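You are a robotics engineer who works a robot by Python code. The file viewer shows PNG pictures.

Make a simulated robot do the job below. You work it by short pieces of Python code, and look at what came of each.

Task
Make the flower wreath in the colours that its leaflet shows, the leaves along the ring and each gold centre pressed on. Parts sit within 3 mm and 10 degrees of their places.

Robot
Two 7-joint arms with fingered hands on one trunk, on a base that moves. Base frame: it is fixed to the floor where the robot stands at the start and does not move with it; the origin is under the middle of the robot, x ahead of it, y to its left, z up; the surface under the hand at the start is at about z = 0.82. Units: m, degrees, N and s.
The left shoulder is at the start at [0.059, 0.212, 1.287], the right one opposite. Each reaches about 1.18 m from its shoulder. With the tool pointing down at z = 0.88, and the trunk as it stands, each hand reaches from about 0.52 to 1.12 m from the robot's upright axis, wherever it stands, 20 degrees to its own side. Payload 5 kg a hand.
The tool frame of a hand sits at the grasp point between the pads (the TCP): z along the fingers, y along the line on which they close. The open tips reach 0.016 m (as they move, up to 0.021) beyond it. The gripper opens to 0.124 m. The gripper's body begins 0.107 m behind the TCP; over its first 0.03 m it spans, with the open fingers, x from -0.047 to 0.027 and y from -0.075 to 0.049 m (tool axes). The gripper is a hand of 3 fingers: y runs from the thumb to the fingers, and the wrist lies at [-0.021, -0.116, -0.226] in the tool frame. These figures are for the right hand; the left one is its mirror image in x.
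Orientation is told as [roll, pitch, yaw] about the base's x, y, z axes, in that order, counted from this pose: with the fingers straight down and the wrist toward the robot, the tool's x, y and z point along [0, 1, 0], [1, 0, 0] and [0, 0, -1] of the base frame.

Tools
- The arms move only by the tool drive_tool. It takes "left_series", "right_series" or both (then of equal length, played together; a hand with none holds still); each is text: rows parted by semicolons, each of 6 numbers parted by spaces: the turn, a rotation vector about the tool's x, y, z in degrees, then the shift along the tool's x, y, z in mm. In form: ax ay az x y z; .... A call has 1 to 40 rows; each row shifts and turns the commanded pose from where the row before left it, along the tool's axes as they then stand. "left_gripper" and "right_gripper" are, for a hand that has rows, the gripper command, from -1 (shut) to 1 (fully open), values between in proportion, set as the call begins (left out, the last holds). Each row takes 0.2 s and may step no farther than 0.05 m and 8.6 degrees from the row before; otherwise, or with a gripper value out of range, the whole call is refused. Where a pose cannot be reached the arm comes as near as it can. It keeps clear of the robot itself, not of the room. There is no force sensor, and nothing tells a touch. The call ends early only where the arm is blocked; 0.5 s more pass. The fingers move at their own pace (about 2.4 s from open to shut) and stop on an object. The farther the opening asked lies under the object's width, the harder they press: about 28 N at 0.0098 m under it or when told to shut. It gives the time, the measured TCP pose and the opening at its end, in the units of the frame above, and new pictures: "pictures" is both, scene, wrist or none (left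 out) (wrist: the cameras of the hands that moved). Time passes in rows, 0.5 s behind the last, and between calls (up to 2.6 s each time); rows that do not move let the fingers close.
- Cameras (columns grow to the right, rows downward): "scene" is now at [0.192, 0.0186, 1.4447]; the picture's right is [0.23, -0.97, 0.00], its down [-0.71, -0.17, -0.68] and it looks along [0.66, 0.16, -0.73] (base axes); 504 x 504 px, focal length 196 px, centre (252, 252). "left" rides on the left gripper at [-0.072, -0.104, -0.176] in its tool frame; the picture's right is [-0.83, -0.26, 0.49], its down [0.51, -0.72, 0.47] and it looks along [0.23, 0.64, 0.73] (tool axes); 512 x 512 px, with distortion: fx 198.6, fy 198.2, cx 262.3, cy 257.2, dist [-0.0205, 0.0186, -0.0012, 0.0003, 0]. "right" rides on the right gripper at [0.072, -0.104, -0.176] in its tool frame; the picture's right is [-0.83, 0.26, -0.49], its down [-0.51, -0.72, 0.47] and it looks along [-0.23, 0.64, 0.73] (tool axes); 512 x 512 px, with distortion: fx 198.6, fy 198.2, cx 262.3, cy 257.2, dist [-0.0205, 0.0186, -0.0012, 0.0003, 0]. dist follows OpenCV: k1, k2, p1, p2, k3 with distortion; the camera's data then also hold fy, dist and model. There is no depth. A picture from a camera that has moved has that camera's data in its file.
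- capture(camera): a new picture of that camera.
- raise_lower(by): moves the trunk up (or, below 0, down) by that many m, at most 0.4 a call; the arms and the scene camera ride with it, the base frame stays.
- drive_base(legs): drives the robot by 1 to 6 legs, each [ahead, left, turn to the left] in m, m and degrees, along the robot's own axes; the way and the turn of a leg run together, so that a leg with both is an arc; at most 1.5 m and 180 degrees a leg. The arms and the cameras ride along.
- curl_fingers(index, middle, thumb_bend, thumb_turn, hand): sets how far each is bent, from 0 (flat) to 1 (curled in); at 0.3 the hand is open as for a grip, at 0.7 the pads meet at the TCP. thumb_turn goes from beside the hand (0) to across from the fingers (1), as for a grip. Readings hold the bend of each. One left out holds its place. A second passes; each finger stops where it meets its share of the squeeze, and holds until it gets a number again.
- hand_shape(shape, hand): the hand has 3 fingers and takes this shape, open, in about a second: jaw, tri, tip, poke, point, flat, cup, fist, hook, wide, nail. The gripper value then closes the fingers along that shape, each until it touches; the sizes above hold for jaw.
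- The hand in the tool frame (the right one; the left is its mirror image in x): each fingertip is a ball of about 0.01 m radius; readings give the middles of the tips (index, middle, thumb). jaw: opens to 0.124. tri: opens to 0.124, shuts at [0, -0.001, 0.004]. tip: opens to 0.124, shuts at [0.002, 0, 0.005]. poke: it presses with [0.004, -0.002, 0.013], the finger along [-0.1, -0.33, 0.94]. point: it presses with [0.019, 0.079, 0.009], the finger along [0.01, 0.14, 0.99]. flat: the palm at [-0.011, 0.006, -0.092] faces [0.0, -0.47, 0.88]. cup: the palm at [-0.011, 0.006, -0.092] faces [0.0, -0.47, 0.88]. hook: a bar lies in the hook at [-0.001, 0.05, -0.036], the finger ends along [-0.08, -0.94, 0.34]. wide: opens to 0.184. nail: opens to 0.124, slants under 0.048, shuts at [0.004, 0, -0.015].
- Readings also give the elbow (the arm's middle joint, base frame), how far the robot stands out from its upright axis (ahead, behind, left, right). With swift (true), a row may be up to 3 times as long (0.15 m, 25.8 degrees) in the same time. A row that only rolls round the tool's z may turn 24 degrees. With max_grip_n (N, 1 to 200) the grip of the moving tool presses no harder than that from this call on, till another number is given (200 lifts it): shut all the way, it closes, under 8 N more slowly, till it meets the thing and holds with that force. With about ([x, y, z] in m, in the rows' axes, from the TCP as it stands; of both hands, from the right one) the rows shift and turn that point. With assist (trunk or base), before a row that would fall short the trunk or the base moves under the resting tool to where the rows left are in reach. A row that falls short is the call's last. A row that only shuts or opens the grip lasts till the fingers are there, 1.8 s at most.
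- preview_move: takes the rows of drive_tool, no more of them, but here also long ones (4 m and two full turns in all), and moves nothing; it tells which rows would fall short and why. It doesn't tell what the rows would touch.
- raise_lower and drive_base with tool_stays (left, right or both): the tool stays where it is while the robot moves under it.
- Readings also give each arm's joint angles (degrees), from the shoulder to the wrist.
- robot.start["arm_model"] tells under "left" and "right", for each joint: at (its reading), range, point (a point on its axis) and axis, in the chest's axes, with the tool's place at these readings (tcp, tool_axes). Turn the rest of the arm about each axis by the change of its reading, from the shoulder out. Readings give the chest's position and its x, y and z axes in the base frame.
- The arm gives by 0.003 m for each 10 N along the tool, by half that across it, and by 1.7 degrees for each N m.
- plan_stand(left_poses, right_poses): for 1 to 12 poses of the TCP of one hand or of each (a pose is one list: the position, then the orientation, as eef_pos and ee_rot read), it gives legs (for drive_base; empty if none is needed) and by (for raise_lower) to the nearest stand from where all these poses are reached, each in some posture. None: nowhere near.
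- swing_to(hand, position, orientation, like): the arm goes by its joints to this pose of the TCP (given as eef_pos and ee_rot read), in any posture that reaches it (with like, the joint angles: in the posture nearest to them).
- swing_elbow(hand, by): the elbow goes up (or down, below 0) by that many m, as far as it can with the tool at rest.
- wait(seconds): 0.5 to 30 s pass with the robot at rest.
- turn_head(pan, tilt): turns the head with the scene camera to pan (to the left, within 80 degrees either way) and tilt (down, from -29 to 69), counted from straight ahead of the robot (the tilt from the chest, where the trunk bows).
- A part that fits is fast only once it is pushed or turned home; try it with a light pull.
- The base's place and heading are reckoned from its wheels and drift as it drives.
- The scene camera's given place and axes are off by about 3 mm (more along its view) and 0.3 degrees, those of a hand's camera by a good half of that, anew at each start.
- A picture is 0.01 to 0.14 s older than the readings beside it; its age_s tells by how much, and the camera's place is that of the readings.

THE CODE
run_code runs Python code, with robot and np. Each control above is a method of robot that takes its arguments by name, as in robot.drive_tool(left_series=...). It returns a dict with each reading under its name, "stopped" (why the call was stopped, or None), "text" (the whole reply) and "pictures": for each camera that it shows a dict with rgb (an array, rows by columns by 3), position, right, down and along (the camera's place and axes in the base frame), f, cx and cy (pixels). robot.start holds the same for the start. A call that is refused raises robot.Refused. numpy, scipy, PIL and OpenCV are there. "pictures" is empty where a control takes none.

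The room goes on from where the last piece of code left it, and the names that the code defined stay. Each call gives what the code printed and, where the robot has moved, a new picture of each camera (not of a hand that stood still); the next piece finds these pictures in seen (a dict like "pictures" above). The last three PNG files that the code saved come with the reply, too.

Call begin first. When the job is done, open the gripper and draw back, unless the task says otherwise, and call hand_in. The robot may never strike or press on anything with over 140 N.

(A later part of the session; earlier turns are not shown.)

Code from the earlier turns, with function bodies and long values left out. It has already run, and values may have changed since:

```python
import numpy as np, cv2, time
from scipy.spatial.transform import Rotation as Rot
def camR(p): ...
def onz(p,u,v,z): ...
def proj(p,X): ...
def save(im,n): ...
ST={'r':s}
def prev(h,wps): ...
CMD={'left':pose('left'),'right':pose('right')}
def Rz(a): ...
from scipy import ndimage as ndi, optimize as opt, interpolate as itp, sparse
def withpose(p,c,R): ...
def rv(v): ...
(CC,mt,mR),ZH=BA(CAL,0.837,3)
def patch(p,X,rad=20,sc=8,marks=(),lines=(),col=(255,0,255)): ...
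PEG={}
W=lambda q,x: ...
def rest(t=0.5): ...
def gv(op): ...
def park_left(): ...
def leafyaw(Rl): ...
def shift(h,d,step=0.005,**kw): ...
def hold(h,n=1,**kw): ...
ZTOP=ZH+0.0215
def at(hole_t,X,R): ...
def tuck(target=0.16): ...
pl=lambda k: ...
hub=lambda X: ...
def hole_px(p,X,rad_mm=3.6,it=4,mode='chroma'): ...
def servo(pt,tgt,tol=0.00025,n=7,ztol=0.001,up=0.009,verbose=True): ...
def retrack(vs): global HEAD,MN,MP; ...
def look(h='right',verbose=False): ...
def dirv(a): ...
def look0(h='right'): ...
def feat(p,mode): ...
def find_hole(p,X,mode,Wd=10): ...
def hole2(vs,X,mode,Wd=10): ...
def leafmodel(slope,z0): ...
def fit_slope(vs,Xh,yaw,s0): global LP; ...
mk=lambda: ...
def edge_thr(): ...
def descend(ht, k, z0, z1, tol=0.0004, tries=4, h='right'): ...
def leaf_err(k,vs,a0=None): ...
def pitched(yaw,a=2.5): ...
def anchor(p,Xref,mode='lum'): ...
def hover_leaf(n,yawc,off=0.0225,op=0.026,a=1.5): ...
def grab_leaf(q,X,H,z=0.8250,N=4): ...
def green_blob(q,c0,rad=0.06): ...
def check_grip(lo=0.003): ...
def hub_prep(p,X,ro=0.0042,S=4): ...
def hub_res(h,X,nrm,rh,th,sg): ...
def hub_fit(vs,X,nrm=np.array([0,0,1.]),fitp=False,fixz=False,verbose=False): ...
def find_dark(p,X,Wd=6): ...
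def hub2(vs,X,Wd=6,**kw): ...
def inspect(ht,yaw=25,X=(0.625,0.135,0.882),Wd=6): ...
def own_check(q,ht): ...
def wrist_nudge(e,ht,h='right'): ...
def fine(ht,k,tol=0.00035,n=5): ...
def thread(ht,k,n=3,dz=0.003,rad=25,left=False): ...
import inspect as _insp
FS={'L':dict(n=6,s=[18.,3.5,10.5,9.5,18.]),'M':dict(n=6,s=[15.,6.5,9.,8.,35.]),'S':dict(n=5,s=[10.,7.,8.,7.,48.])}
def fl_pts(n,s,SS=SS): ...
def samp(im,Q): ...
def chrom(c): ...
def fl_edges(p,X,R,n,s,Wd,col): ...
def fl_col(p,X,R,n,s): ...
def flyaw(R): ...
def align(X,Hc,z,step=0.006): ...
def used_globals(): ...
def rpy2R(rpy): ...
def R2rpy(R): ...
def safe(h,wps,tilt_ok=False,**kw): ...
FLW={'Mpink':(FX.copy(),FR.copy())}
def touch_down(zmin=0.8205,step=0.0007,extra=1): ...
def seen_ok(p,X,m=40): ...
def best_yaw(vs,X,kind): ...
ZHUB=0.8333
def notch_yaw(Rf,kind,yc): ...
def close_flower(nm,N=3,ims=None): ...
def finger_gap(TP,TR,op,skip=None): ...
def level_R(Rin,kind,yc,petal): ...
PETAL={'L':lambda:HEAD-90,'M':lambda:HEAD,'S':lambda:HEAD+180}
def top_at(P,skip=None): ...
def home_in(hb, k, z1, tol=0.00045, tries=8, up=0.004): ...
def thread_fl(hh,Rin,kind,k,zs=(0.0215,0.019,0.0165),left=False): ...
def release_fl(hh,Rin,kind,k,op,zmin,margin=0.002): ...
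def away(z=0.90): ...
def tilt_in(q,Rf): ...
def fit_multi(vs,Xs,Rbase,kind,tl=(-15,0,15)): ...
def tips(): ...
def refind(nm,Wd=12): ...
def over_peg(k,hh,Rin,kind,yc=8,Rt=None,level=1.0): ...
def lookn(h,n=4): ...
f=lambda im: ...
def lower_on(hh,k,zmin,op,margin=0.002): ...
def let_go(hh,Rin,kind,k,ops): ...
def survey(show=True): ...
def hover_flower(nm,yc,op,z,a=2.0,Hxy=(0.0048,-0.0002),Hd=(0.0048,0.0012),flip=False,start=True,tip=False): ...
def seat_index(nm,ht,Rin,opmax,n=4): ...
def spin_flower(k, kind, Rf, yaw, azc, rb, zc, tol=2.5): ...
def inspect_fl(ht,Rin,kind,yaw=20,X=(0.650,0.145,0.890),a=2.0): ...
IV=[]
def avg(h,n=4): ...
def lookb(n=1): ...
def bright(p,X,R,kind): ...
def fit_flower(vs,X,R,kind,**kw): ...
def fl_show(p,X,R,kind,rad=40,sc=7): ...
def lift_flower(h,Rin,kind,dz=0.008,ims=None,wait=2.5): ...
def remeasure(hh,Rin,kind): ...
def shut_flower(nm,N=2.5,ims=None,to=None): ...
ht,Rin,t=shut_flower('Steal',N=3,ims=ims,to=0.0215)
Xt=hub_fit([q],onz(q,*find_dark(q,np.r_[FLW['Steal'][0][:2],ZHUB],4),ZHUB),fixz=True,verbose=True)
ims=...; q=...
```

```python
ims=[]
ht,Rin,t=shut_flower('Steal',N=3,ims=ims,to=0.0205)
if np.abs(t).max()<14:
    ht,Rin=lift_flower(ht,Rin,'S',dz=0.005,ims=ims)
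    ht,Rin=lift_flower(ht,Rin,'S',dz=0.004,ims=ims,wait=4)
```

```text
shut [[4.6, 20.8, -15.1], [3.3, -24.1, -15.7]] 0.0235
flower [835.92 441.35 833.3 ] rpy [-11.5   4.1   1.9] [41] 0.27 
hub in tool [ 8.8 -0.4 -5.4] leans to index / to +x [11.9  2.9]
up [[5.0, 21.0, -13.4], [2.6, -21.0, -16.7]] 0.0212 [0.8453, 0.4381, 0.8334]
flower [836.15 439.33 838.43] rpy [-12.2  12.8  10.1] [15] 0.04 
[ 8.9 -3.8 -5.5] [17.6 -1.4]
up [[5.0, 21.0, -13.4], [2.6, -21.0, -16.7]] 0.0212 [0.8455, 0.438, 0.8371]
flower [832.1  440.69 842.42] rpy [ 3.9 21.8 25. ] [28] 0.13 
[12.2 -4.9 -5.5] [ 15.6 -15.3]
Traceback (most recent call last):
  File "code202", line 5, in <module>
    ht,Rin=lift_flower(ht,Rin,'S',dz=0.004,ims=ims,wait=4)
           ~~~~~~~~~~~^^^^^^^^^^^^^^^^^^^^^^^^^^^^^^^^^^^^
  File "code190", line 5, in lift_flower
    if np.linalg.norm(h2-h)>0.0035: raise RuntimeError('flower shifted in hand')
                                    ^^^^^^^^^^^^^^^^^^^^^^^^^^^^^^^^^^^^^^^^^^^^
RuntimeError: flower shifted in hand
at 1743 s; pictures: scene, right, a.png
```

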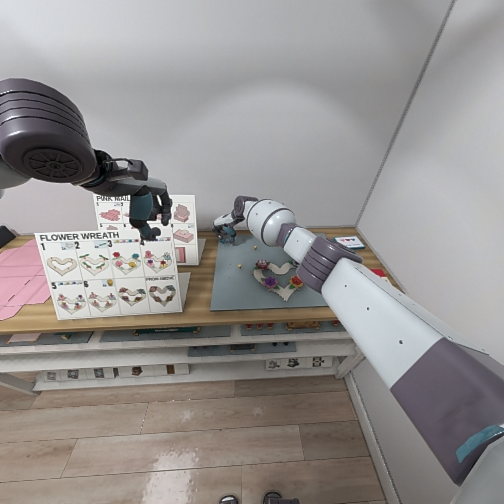

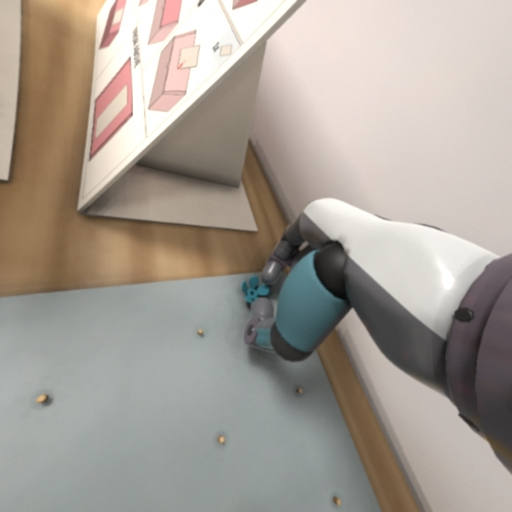

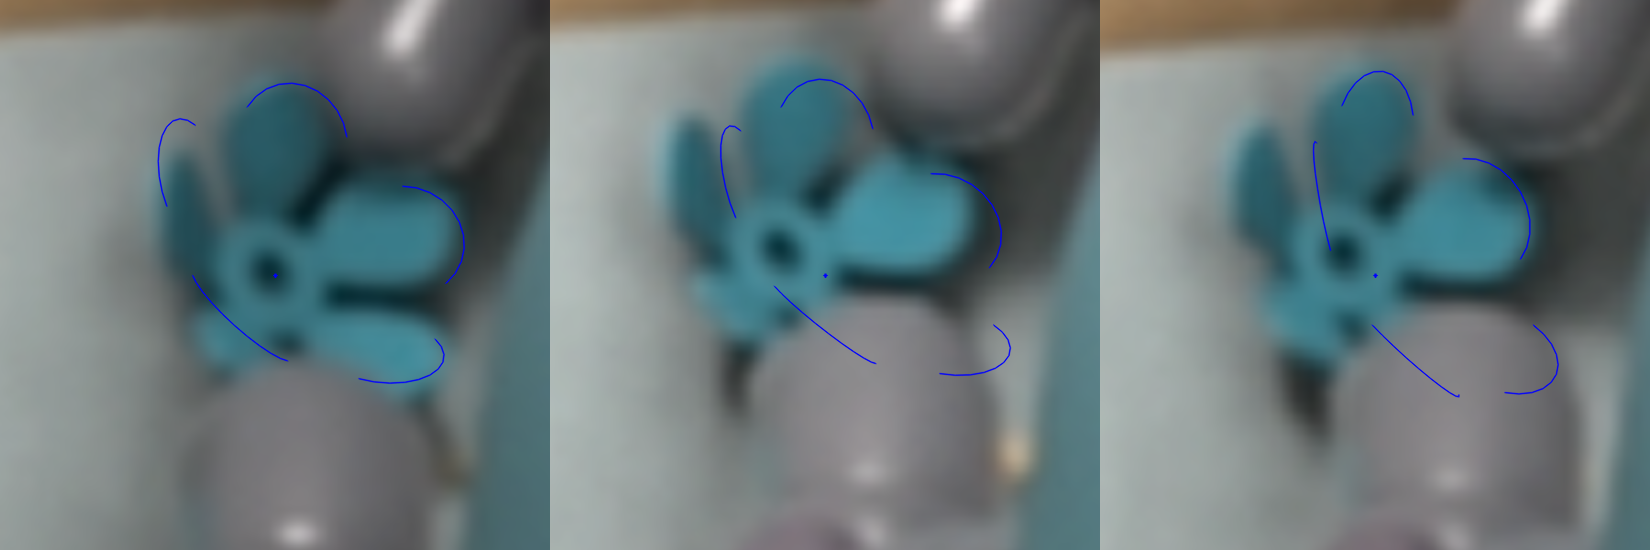

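```python
def _fit_flower0(vs,X,R,kind,free=(0,1,5),shape=False,Ws=(5,3,2),quiet=False):
    n=FS[kind]['n']; s=np.array(FS[kind]['s'],float); X=np.array(X,float); free=list(free); P0_=fl_pts(n,s)[0]
    cols=[fl_col(p,X,R,n,s) for p in vs]; off=np.zeros(len(vs))
    for Wd in Ws:
        E=[fl_edges(p,X,R,n,s,Wd,c) for p,c in zip(vs,cols)]
        def mk(y):
            x=np.zeros(6); x[free]=y[:len(free)]; return X+x[:3]*1e-3,rv(np.radians(x[3:]))@R,y[len(free):]
        def f(y):
            X1,R1,o=mk(y); P=X1+P0_@R1.T
            return np.concatenate([((proj(p,P[e[:,0].astype(int)])-e[:,1:3])*e[:,3:5]).sum(1)+oo for p,e,oo in zip(vs,E,o) if len(e)]+[y[:len(free)]*0.03,o*1.0])
        y=opt.least_squares(f,np.r_[np.zeros(len(free)),off],loss='cauchy',f_scale=0.4 if Wd<4 else 1.5).x; med=np.median(np.abs(f(y))); X,R,off=mk(y)
    if not quiet: print('flower',(X*1000).round(2),'rpy',Rot.from_matrix(R).as_euler('xyz',degrees=True).round(1),[len(e) for e in E],round(med,2),'edge',off.round(2))
    return X,R
hold('right',1,right_gripper=gv(0.038)); rest(0.6); shift('right',[0,0,0.006],0.003); rest()
q=lookb(4); Xt=hub_fit([q],onz(q,*find_dark(q,np.array([0.835,0.441,ZHUB]),4),ZHUB),fixz=True,verbose=True)
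Xt2,Rt2=fit_flower([q],Xt,best_yaw([q],Xt,'S'),'S',free=(5,),Ws=(3,2,2)); FLW['Steal']=fit_flower([q],Xt,Rt2,'S',Ws=(2,2))
save(fl_show(q,*FLW['Steal'],'S',25,12),'a.png'); print(R2rpy(q['TR']))
```

```text
hub [834.33 445.1  833.3 ] rms 1.1  [[-60.0, -61.0, 96.0]]
flower [834.33 445.1  833.3 ] rpy [0.  0.  8.5] [55] 0.47 edge [-0.47]
flower [834.6  444.57 833.3 ] rpy [0. 0. 9.] [55] 0.24 edge [-0.38]
[ 0.3330421  -1.87498648 58.86661229]
at 1746 s; pictures: scene, right, a.png
```

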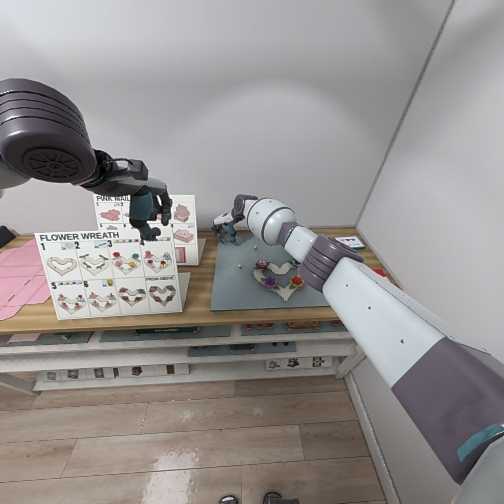

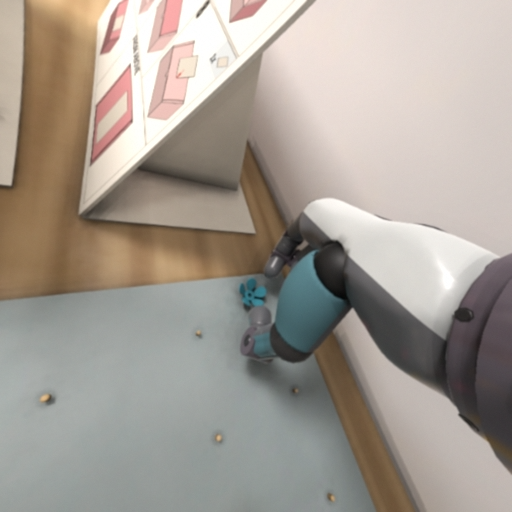

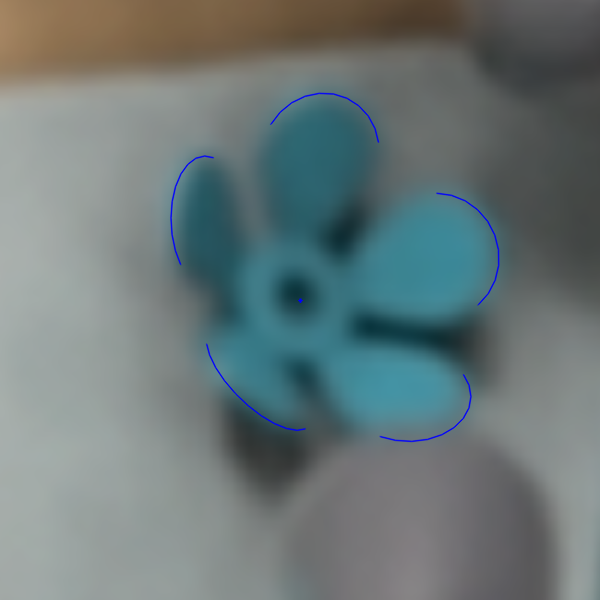

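```python
try: q,ims=hover_flower('Steal',45,0.038,0.8292,Hxy=(0.0034,0.0016),Hd=(0.0034,0.0018),start=False)
except RuntimeError as ex:
    if str(ex)!='tipped': raise
    print(ex); q=lookb()
Xt=hub_fit([q],FLW['Steal'][0],fixz=True); print('hole in tool',(q['TR'].T@(Xt-q['TP'])*1000).round(1))
ims=[fl_show(q,*FLW['Steal'],'S',25,11)]
ht,Rin,t=shut_flower('Steal',N=2.5,ims=ims,to=0.0210)
```

```text
flower [835.54 444.65 833.3 ] rpy [0.  0.  8.8] [41] 0.13 edge [-0.4]
0 hub [ 3.5  1.8 13.8] z 0.8471 dyaw 0.2 | 0 hub [2.9 2.1 9.3] z 0.8425 dyaw 1.1 | 0 hub [3.1 1.1 3.5] z 0.8367 dyaw -0.2 | 0 hub [3.2 0.9 2.3] z 0.8355 dyaw 0.8 | 0 hub [ 3.7  1.2 -1.7] z 0.8316 dyaw 0.5 | 0 hub [ 2.7  1.6 -3.4] z 0.8299 dyaw 3.6 | 
tilt [-7.9 -4.7] [[4.1, 29.1, -13.9], [3.3, -30.0, -16.6]]
tipped
hole in tool [ 4.   1.8 -3.4]
shut [[5.5, 20.0, -14.1], [3.3, -24.1, -17.5]] 0.0232
flower [836.05 443.95 833.3 ] rpy [ 5.7 -2.  21.3] [35] 0.16 edge [-0.24]
hub in tool [ 1.4  0.2 -2.3] leans to index / to +x [-4.1 -4.5]
at 1760 s; pictures: scene, right, a.png
```

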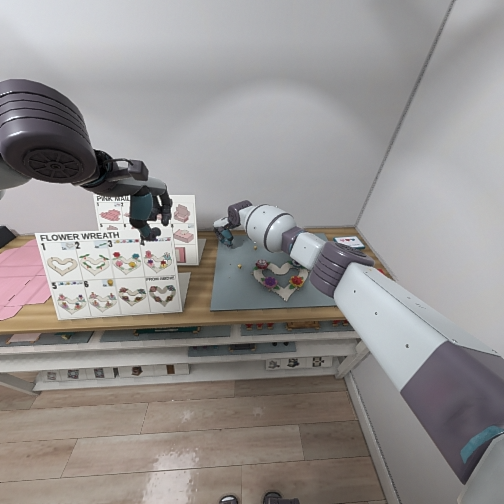

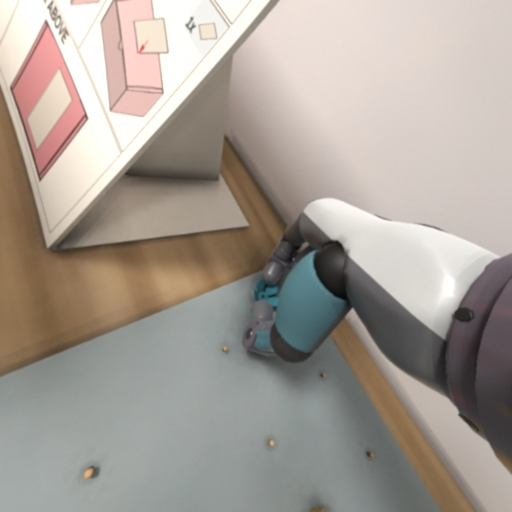

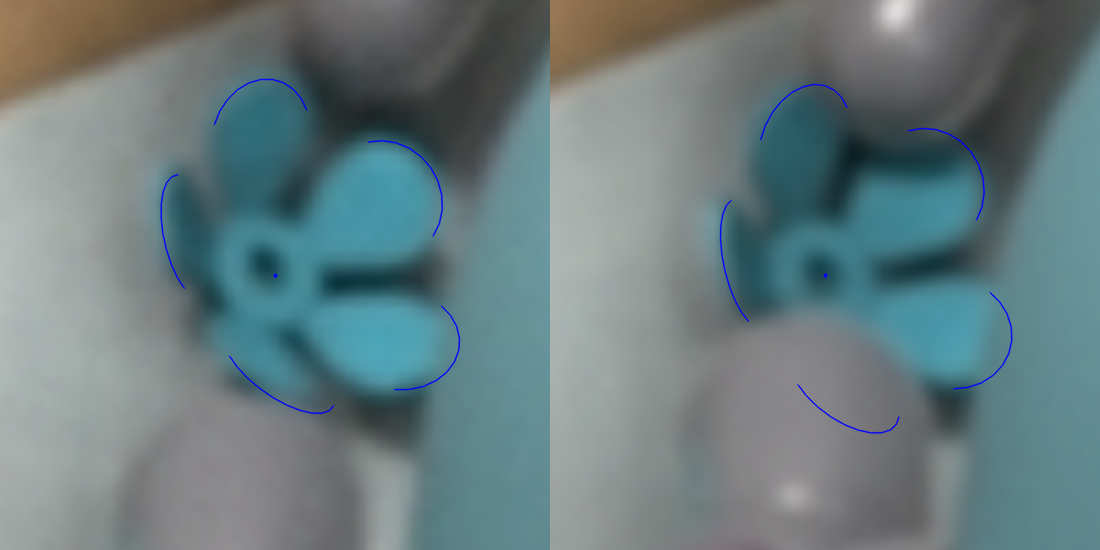

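```python
FLW['Steal']=(W(lookb(),ht)*[1,1,0]+[0,0,ZHUB],Rz(25))
ht,Rin,t=shut_flower('Steal',N=2.5,ims=ims,to=0.0150)
ht,Rin=lift_flower(ht,Rin,'S',dz=0.005,ims=ims)
ht,Rin=lift_flower(ht,Rin,'S',dz=0.004,ims=ims,wait=4)
```

```text
shut [[5.5, 20.0, -14.1], [3.3, -24.1, -17.5]] 0.0232
flower [835.69 442.92 833.3 ] rpy [ 3.5  1.7 22.6] [35] 0.2 edge [0.14]
hub in tool [ 0.9 -0.8 -2.3] leans to index / to +x [ 0.3 -3.9]
up [[5.0, 18.2, -14.2], [3.4, -23.5, -15.6]] 0.0191 [0.8358, 0.4421, 0.8344]
flower [834.43 443.64 836.03] rpy [13.9 -4.3 18.9] [31] 0.16 edge [-0.9]
[ 2.1 -0.3 -2.3] [ -9.8 -10.6]
up [[5.0, 18.2, -14.2], [3.4, -23.5, -15.6]] 0.0191 [0.8369, 0.4418, 0.8384]
flower [835.32 442.7  840.85] rpy [13.5 -4.9 19.4] [34] 0.18 edge [-0.96]
[ 2.  -0.4 -2.3] [-10.1 -10.1]
at 1770 s; pictures: scene, right, a.png
```

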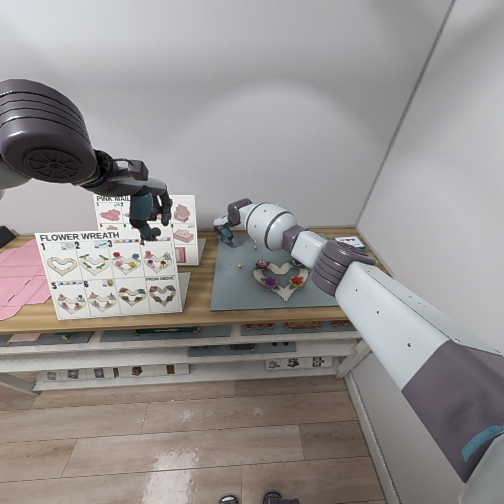

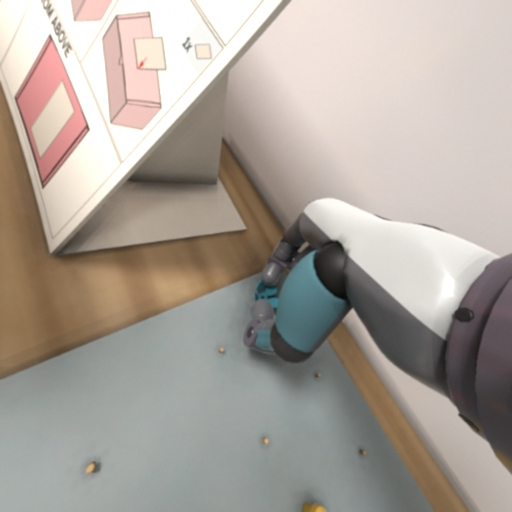

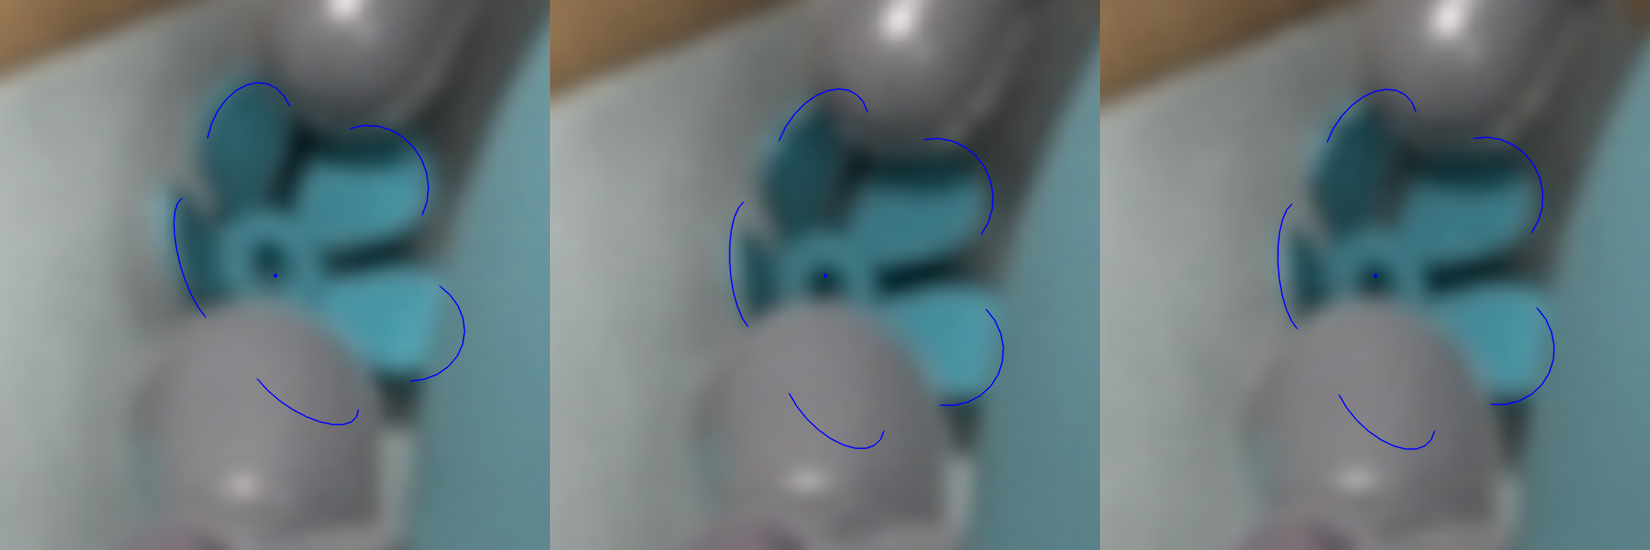

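```python
ht=np.array([0.0006,0.0017,0.0012]); Rin=CMD['right'][1].T@Rz(22)
safe('right',[(CMD['right'][0]+[-0.04,-0.03,0.012],CMD['right'][1],0.012)],quiet=True); rest(1); print(ST['r']['right_opening'])
hh,ho,Rin=inspect_fl(ht,Rin,'S',yaw=28,X=(0.603,0.146,0.892))
```

```text
0.0191
tuck 0.09 -> 0.167
tuck 0.101 -> 0.145
tuck 0.088 -> 0.147
left at [0.6409, 0.2789, 0.8991] [0.1, 0.0, -24.6] op 0.0233 j [105.4, 31.1, -100.2, 100.3, 52.0, -51.2, 52.3] gaps 0.145 0.201 0.059
ring moved [0.41 0.3 ] [[-0.8, 0.7], [-0.6, -0.1]] heading 6.79
flower [604.9  144.13 894.37] rpy [ 4.3 -1.2  5.6] [33, 17] 0.11 edge [-1.14 -0.8 ]
hub [603.95 144.71 895.67] rms 2.6  [[-42.0, 19.0, 69.0], [-15.0, 13.0, 50.0]]
124 167 0.05 0.05 hole in tool [ 0.74  0.06 -1.18] outline [-0.22  0.59  0.13]
flower [604.72 144.35 894.78] rpy [ 4.5 -2.7  5.9] [32, 17] 0.1 edge [-1.33 -0.9 ]
hub [603.82 144.76 895.88] rms 2.7  [[-45.0, 11.0, 73.0], [-15.0, 9.0, 52.0]]
125 168 0.05 0.06 hole in tool [ 0.84 -0.03 -1.41] outline [ 0.06  0.53 -0.3 ]
opening 0.0194
at 1796 s; pictures: scene, right, left, b.png
```

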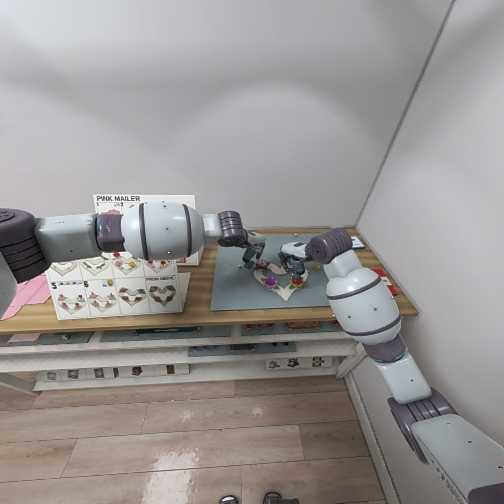

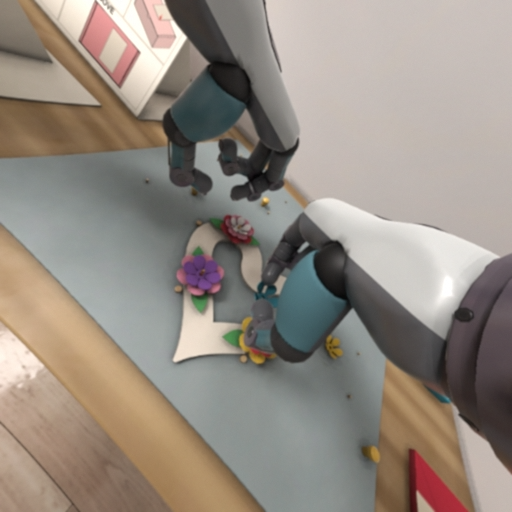

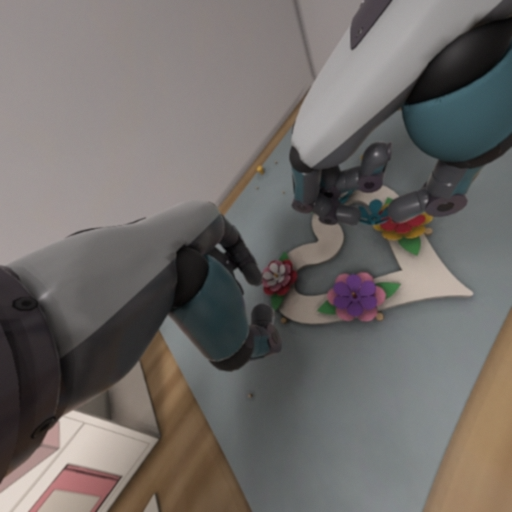

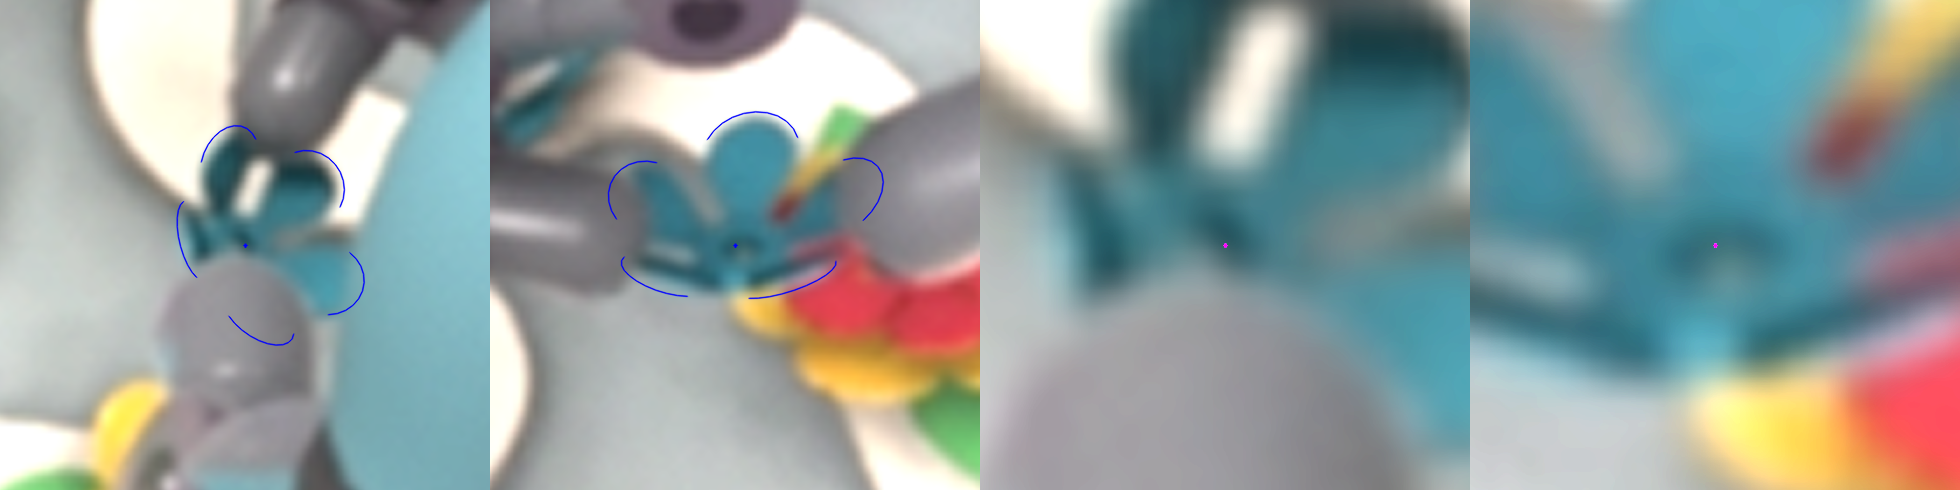

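```python
def to_ref(p,q,qr):
    Rr=qr['TR']@q['TR'].T; return withpose(p,qr['TP']+Rr@(np.array(p['position'])-q['TP']),Rr@camR(p))
def multiview(hh,poses,X=(0.607,0.146,0.895)):
    qr=IV[0]; LV=[IV[1]]; OV=[IV[0]]
    for rpy in poses:
        Rt=rpy2R([0,0,rpy[2]])@rv(np.radians([-rpy[1],rpy[0],0])); safe('right',[(at(hh,X,Rt),Rt,0.02)],quiet=True); rest(0.8)
        q=lookn('right'); l=lookn('left'); print(R2rpy(q['TR']).round(1),q['n'],l['n'],round(q['med'],2),round(l['med'],2),ST['r']['right_opening'])
        LV.append(to_ref(l,q,qr)); OV.append(to_ref(q,q,qr))
    return qr,LV,OV
qr,LV,OV=multiview(hh,[(0,2,14),(0,2,40),(-13,2,28),(13,2,28)])
X0=W(qr,[0.0003,0.0005,0.0])
Xh=hub_fit(LV,X0,verbose=True); print('hole, left views',(qr['TR'].T@(Xh-qr['TP'])*1000).round(2))
Xo,Ro=fit_flower(LV+OV[:2],X0,qr['TR']@Rin,'S',free=range(6),Ws=(3,2,2)); print('outline',(qr['TR'].T@(Xo-qr['TP'])*1000).round(2))
br=lambda im:np.clip(im*(140/np.mean(im)),0,255).astype(np.uint8)
save(np.vstack([np.hstack([br(patch(p,Xh,10,18,marks=[Xh])) for p in V]) for V in (LV,OV)]),'a.png')
```

```text
[-0.1 -2.2 13.8] 133 168 0.06 0.06 0.0194
[ 0.2 -2.3 39.8] 124 147 0.06 0.06 0.0194
[-13.   -1.9  27.8] 129 157 0.07 0.06 0.0194
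[13.  -2.2 27.4] 118 168 0.06 0.06 0.0194
hub [603.68 144.87 895.07] rms 1.3  [[-16.0, 18.0, 52.0], [-14.0, 29.0, 48.0], [-12.0, 22.0, 46.0], [-11.0, 22.0, 50.0], [-12.0, 2.0, 53.0]]
hole, left views [ 1.   -0.13 -0.61]
flower [604.36 144.1  894.81] rpy [ 6.7 -2.3  8.5] [23, 32, 17, 35, 22, 34, 33] 0.2 edge [-0.71 -0.82 -0.93 -0.74 -0.24 -0.86 -0.75]
outline [ 0.    0.1  -0.34]
at 1804 s; pictures: scene, right, a.png
```

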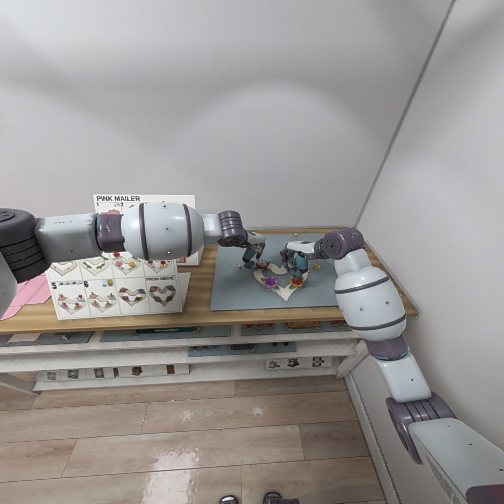

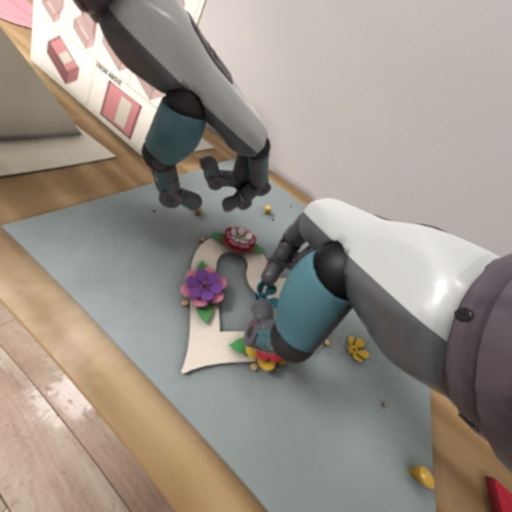

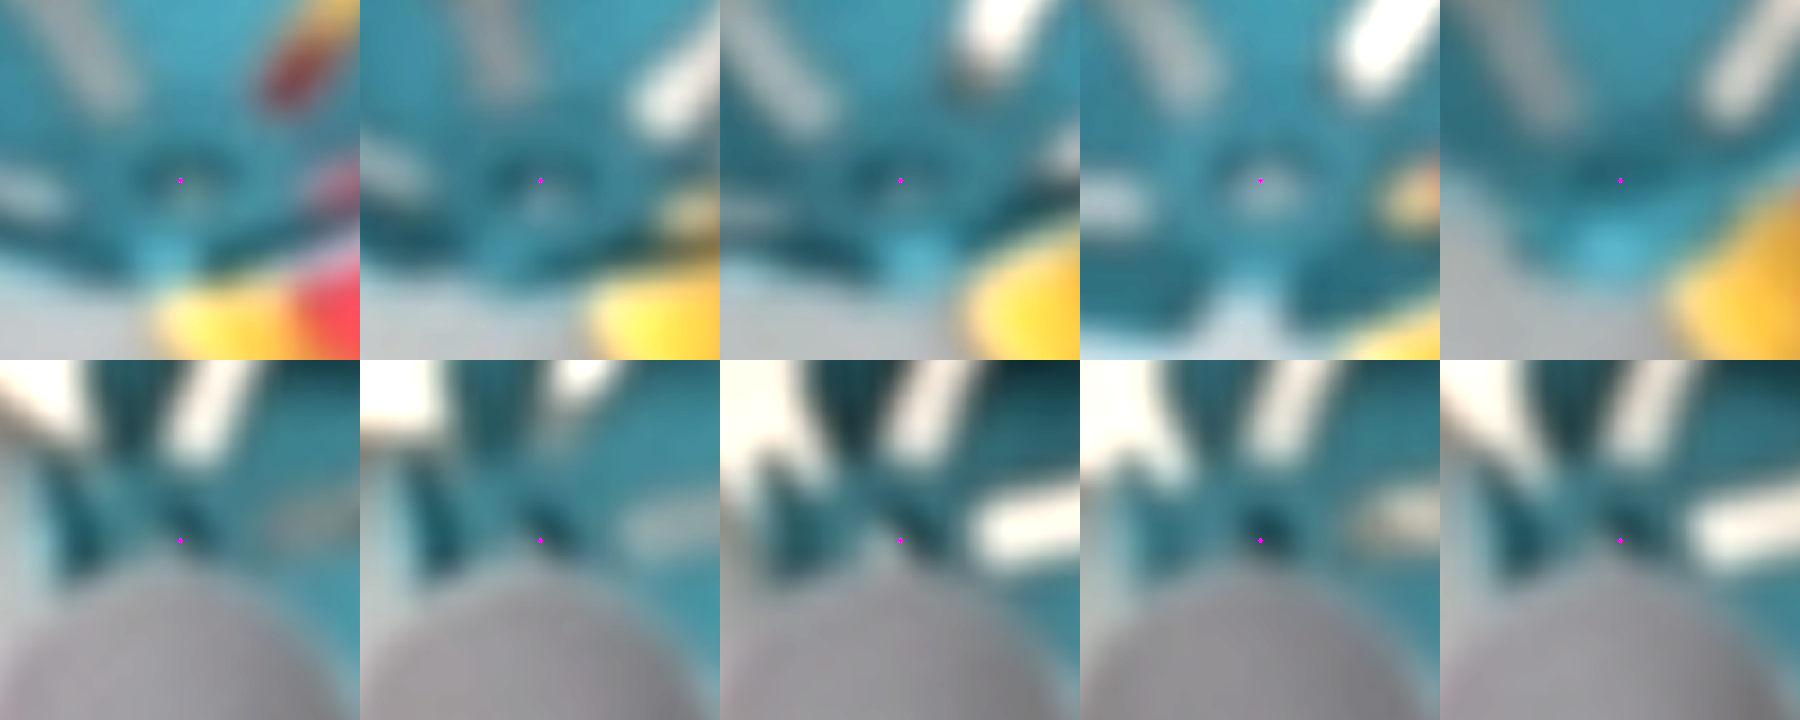

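```python
import time
hh=np.array([0.00075,0,-0.0006]); Rin=qr['TR'].T@Ro
print(R2rpy(qr['TR']), flyaw(Ro), np.degrees(np.arccos(Ro[2,2])), PETAL['S']())
for yc in (-10,26,60):
    Rt=level_R(Rin,'S',yc,PETAL['S']()); print(yc,R2rpy(Rt).round(1), [round(1000*finger_gap(at(hh,np.r_[PEG['BR'][:2],ZH+z],Rt),Rt,0.0274,'BR'),1) for z in (0.020,0.017)])
print(CMD)
```

```text
[ 4.04263888e-03 -1.80112648e+00  2.78195134e+01] 8.456553211505534 7.08693839660946 186.79227288611523
-10 [ -5.6   2.6 -10. ] [np.float64(1.8), np.float64(-1.2)]
26 [-5.6  2.6 62. ] [np.float64(1.8), np.float64(-1.2)]
60 [-5.6  2.6 62. ] [np.float64(1.8), np.float64(-1.2)]
{'left': (array([0.64, 0.28, 0.9 ]), array([[ 4.22618262e-01,  9.06307787e-01, -3.66034377e-17],
       [ 9.06307787e-01, -4.22618262e-01, -1.68976733e-16],
       [ 1.59412506e-16, -6.69372917e-17, -1.00000000e+00]])), 'right': (array([0.60725636, 0.14559517, 0.89355781]), array([[-0.46092143,  0.884263  , -0.07503591],
       [ 0.85846903,  0.46570563,  0.21482361],
       [ 0.22490522,  0.0346008 , -0.97376611]]))}
at 1804 s; pictures: none, as the robot has not moved
```

```python
park_left()
q,ok=over_peg('BR',hh,Rin,'S',-10,level=0.8); print(ok)
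q=look()
Xo,Ro2=fit_flower([q],W(q,hh),q['TR']@Rin,'S',free=(0,1),quiet=True,Ws=(3,2)); print('outline-model',((Xo-W(q,hh))*1000).round(2), 'yaw',flyaw(Ro2))
save(np.hstack([fl_show(q,W(q,hh),q['TR']@Rin,'S',35,7),patch(q,W(q,hh),35,7,marks=[np.r_[PEG['BR'][:2],ZTOP]])]),'a.png')
```

```text
left at [0.4606, 0.5011, 1.1687] [0.0, 0.1, -0.1] op 0.0233 j [125.9, 64.8, -88.1, 132.8, 70.7, -78.7, 63.3] gaps 0.155 0.466 0.128
hand [ -4.4   1.7 -10. ] finger gap at hub 20/17/14: [2.2, -0.8, -3.8]
right at [0.6001, 0.1065, 0.8847] [-4.4, 1.9, -10.1] op 0.0194 j [43.7, 19.1, -18.4, 116.2, 1.3, -103.2, 34.0] gaps 0.184 0.114 0.319
  hole seen vs model [ 0.73 -0.59  0.  ] 0.0194
False
outline-model [-0.62 -0.08  0.  ] yaw -29.42571933709476
at 1815 s; pictures: scene, right, left, a.png
```

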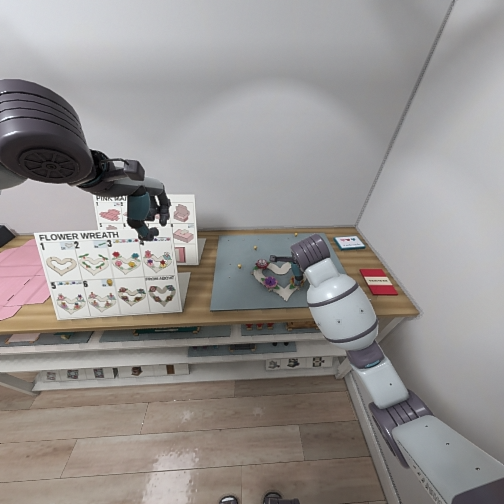

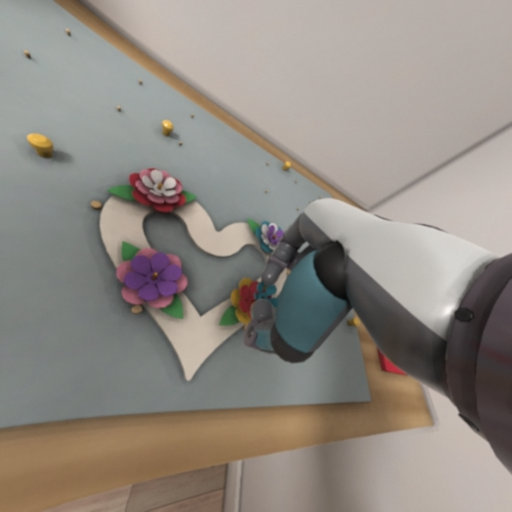

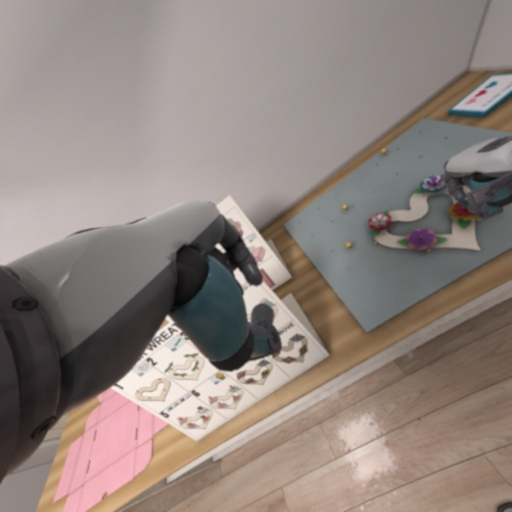

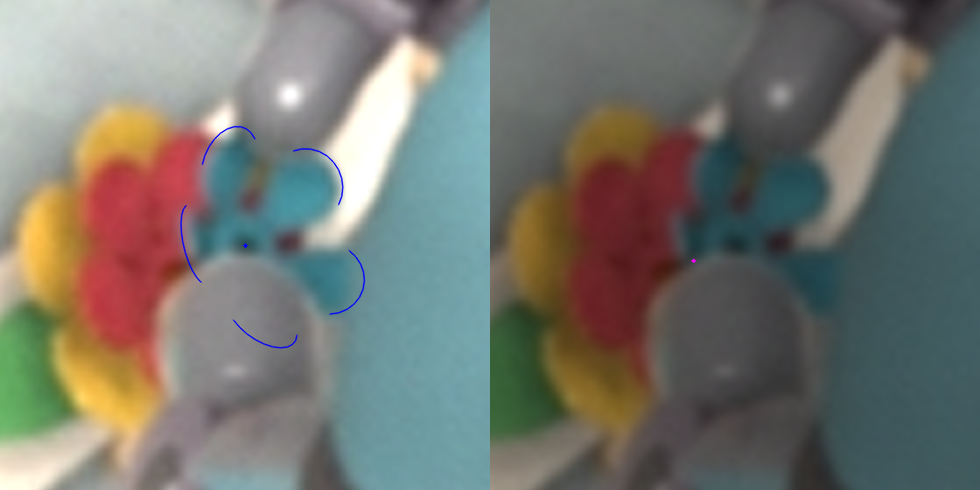

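```python
q,ok=home_in(hh-0.003*Rin[:,2],'BR',ZTOP+0.0022); print(ok)
if ok: q=thread_fl(hh,Rin,'S','BR',zs=(0.0238,0.0212,0.0195))
```

```text
[[0.1, 0.6, 29.6], [0.1, 0.6, 28.2], [0.1, 0.6, 27.1], [0.2, -0.4, 26.0], [-0.5, 0.1, 25.5], [0.4, 0.1, 23.6]]
True
model-peg [-1.000e-02  6.100e-01  2.394e+01] outline-model [-1.1   0.25  0.  ] 0.0193
model-peg [ 0.    0.59 21.96] outline-model [-0.97  0.53  0.  ] 0.0193
model-peg [-0.    0.58 19.94] outline-model [-1.05  0.17  0.  ] 0.0193
at 1824 s; pictures: scene, right, a.png
```

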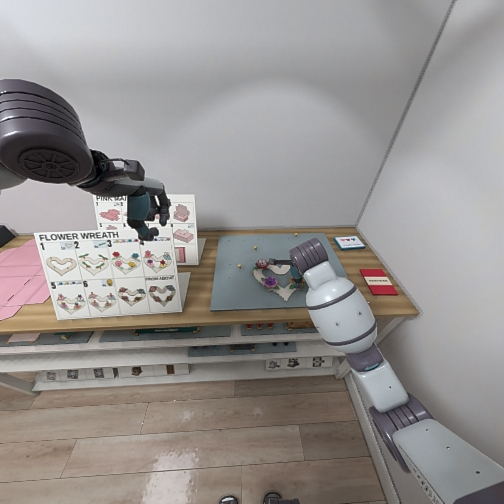

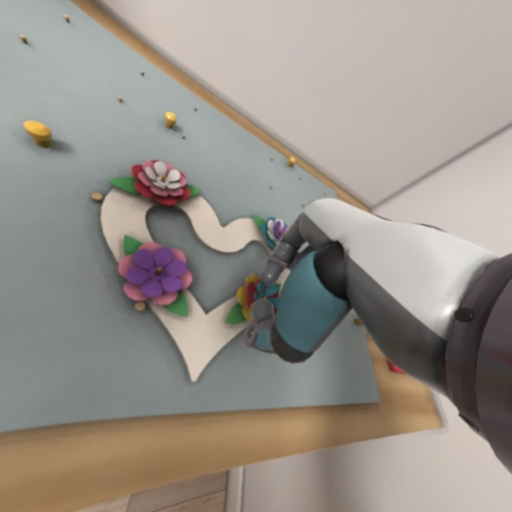

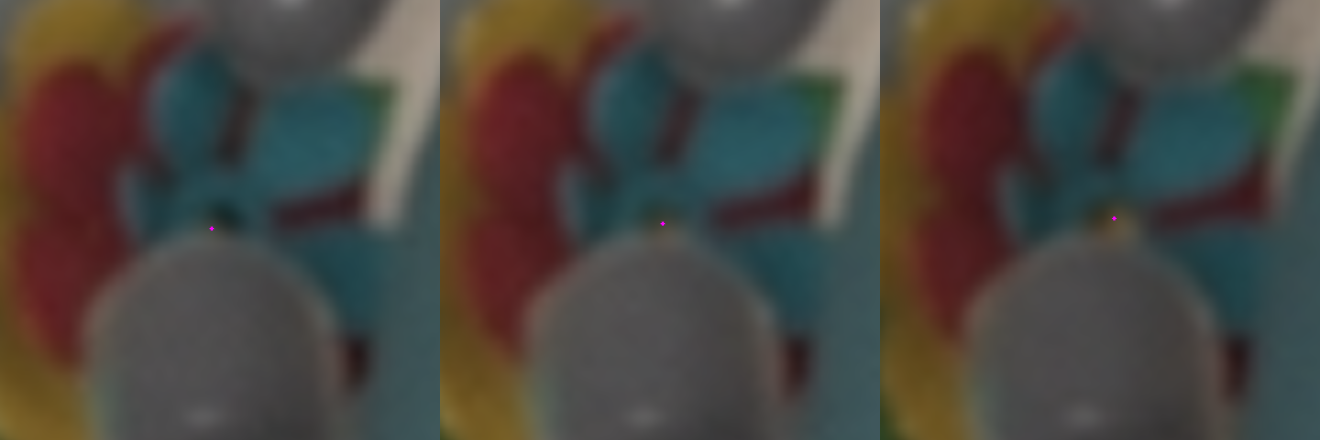

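```python
q=lower_on(hh,'BR',0.0172,0.036,margin=0.0012)
free=let_go(hh,Rin,'S','BR',(0.026,0.033,0.040))
```

```text
!! fit right 161 0.08 [ 0.2  0.5  0.8 -0.3  0.5  3.4]
release at [ 0.1 -0.2 19. ] finger gap 1.1
  !! fit right 164 0.08 [ 0.2  0.5  0.8 -0.4  0.4  3.4]
  !! fit right 165 0.07 [ 0.2  0.5  0.8 -0.4  0.3  3.2]
flower [599.59 107.53 851.14] rpy [ -2.9  -0.3 -26.5] [38] 0.1 edge [-0.09]
op 0.0256 seat offset [ 0.3 -0.1  0. ] tilt 2.9 ring dx [ 0.2  0.5  0.8 -0.4  0.3  3.2]
  !! fit right 163 0.07 [ 0.2  0.5  0.8 -0.3  0.3  3.1]
flower [599.49 107.94 851.14] rpy [  0.1  -0.8 -24.4] [42] 0.19 edge [-0.07]
op 0.0322 seat offset [0.2 0.3 0. ] tilt 0.8 ring dx [ 0.2  0.5  0.8 -0.3  0.3  3.1]
  !! fit right 165 0.07 [ 0.2  0.5  0.8 -0.3  0.3  3.1]
flower [599.18 107.95 851.14] rpy [ -0.3   0.1 -24. ] [41] 0.19 edge [0.01]
op 0.0388 seat offset [-0.1  0.3  0. ] tilt 0.3 ring dx [ 0.2  0.5  0.8 -0.3  0.3  3.1]
free
at 1830 s; pictures: scene, right, b.png
```

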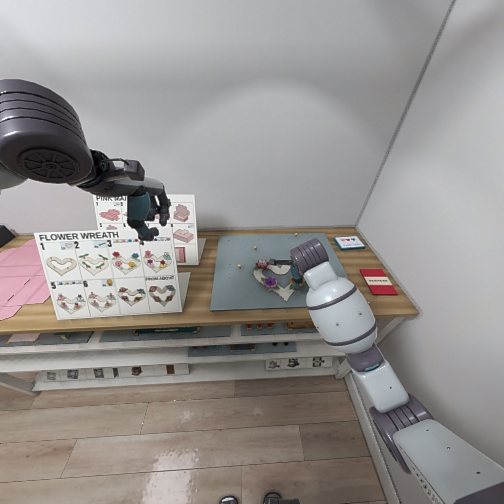

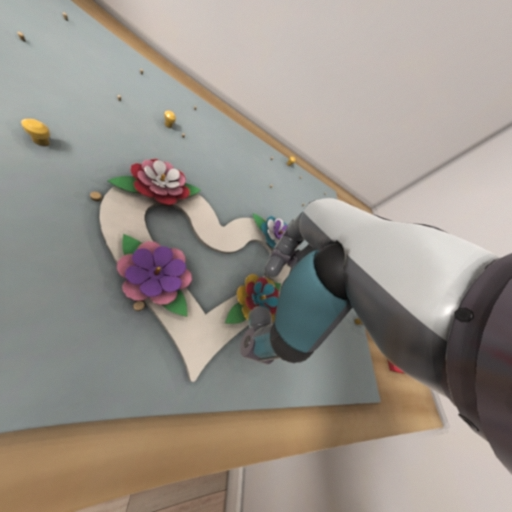

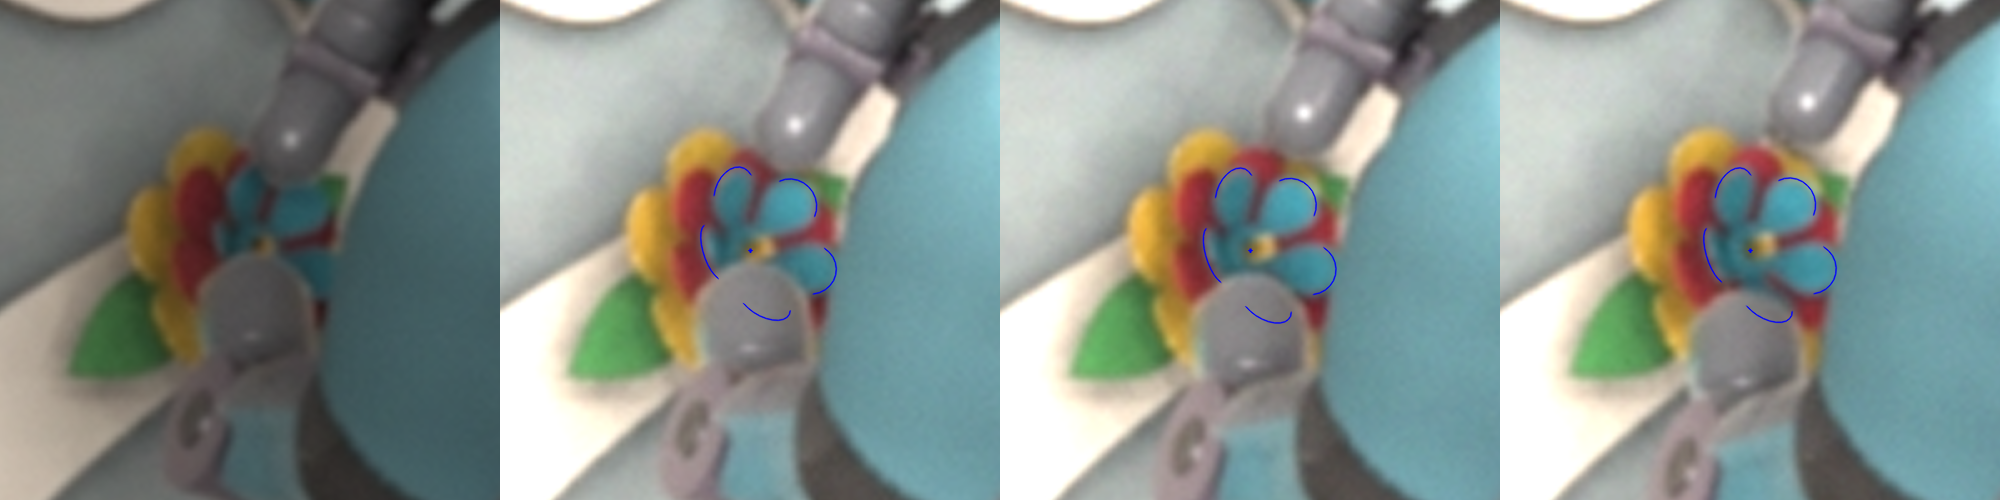

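```python
away(0.92)
q=look(); print(q['dx'])
print(FLW)
```

```text
[ 0.81932892 -0.83791057 -0.07833372 -0.54055659  0.0454317   1.79685649]
{'Mpink': (array([0.64531175, 0.40973332, 0.8333    ]), array([[ 0.99813321,  0.06107445,  0.        ],
       [-0.06107445,  0.99813321,  0.        ],
       [ 0.        ,  0.        ,  1.        ]])), 'Lred': (array([0.52381793, 0.37024709, 0.8333    ]), array([[ 0.97087839, -0.23957285,  0.        ],
       [ 0.23957285,  0.97087839,  0.        ],
       [ 0.        ,  0.        ,  1.        ]])), 'Lyellow': (array([0.82783995, 0.22314207, 0.8333    ]), array([[ 0.99566056, -0.09167759, -0.01597685],
       [ 0.09176504,  0.99576898,  0.00482788],
       [ 0.01546665, -0.00627304,  0.99986071]])), 'Swhite': (array([ 0.62871243, -0.04019581,  0.8333    ]), array([[ 0.99902172, -0.04422226,  0.        ],
       [ 0.04422226,  0.99902172,  0.        ],
       [ 0.        ,  0.        ,  1.        ]])), 'Lteal': (array([ 0.79379351, -0.02567631,  0.8333    ]), array([[ 0.99719006, -0.07491315,  0.        ],
       [ 0.07491315,  0.99719006,  0.        ],
       [ 0.        ,  0.        ,  1.        ]])), 'Lpink': (array([0.86272263, 0.36499035, 0.8333    ]), array([[ 0.90757312, -0.41989408,  0.        ],
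       [ 0.41989408,  0.90757312,  0.        ],
       [ 0.        ,  0.        ,  1.        ]])), 'Mpurple': (array([ 0.56521247, -0.05603139,  0.8333    ]), array([[ 0.54553913, -0.83808535,  0.        ],
       [ 0.83808535,  0.54553913,  0.        ],
       [ 0.        ,  0.        ,  1.        ]])), 'Mred': (array([0.7730886, 0.0948438, 0.8333   ]), array([[ 0.96763813, -0.25234191,  0.        ],
       [ 0.25234191,  0.96763813,  0.        ],
       [ 0.        ,  0.        ,  1.        ]])), 'Mwhite': (array([ 0.9035523 , -0.05142718,  0.8333    ]), array([[ 0.70270143, -0.71148485,  0.        ],
       [ 0.71148485,  0.70270143,  0.        ],
       [ 0.        ,  0.        ,  1.        ]])), 'Spurple': (array([ 0.69387236, -0.0566669 ,  0.8333    ]), array([[ 0.57096593, -0.82097375,  0.        ],
       [ 0.82097375,  0.57096593,  0.        ],
       [ 0.        ,  0.        ,  1.        ]])), 'Syellow': (array([0.6945    , 0.014     , 0.83302606]), array([[ 0.37235639, -0.92808982,  0.        ],
       [ 0.92808982,  0.37235639,  0.        ],
       [ 0.        ,  0.        ,  1.        ]])), 'Steal': (array([0.83604927, 0.4439452 , 0.8333    ]), array([[ 0.90630779, -0.42261826,  0.        ],
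       [ 0.42261826,  0.90630779,  0.        ],
       [ 0.        ,  0.        ,  1.        ]]))}
at 1832 s; pictures: scene, right
```

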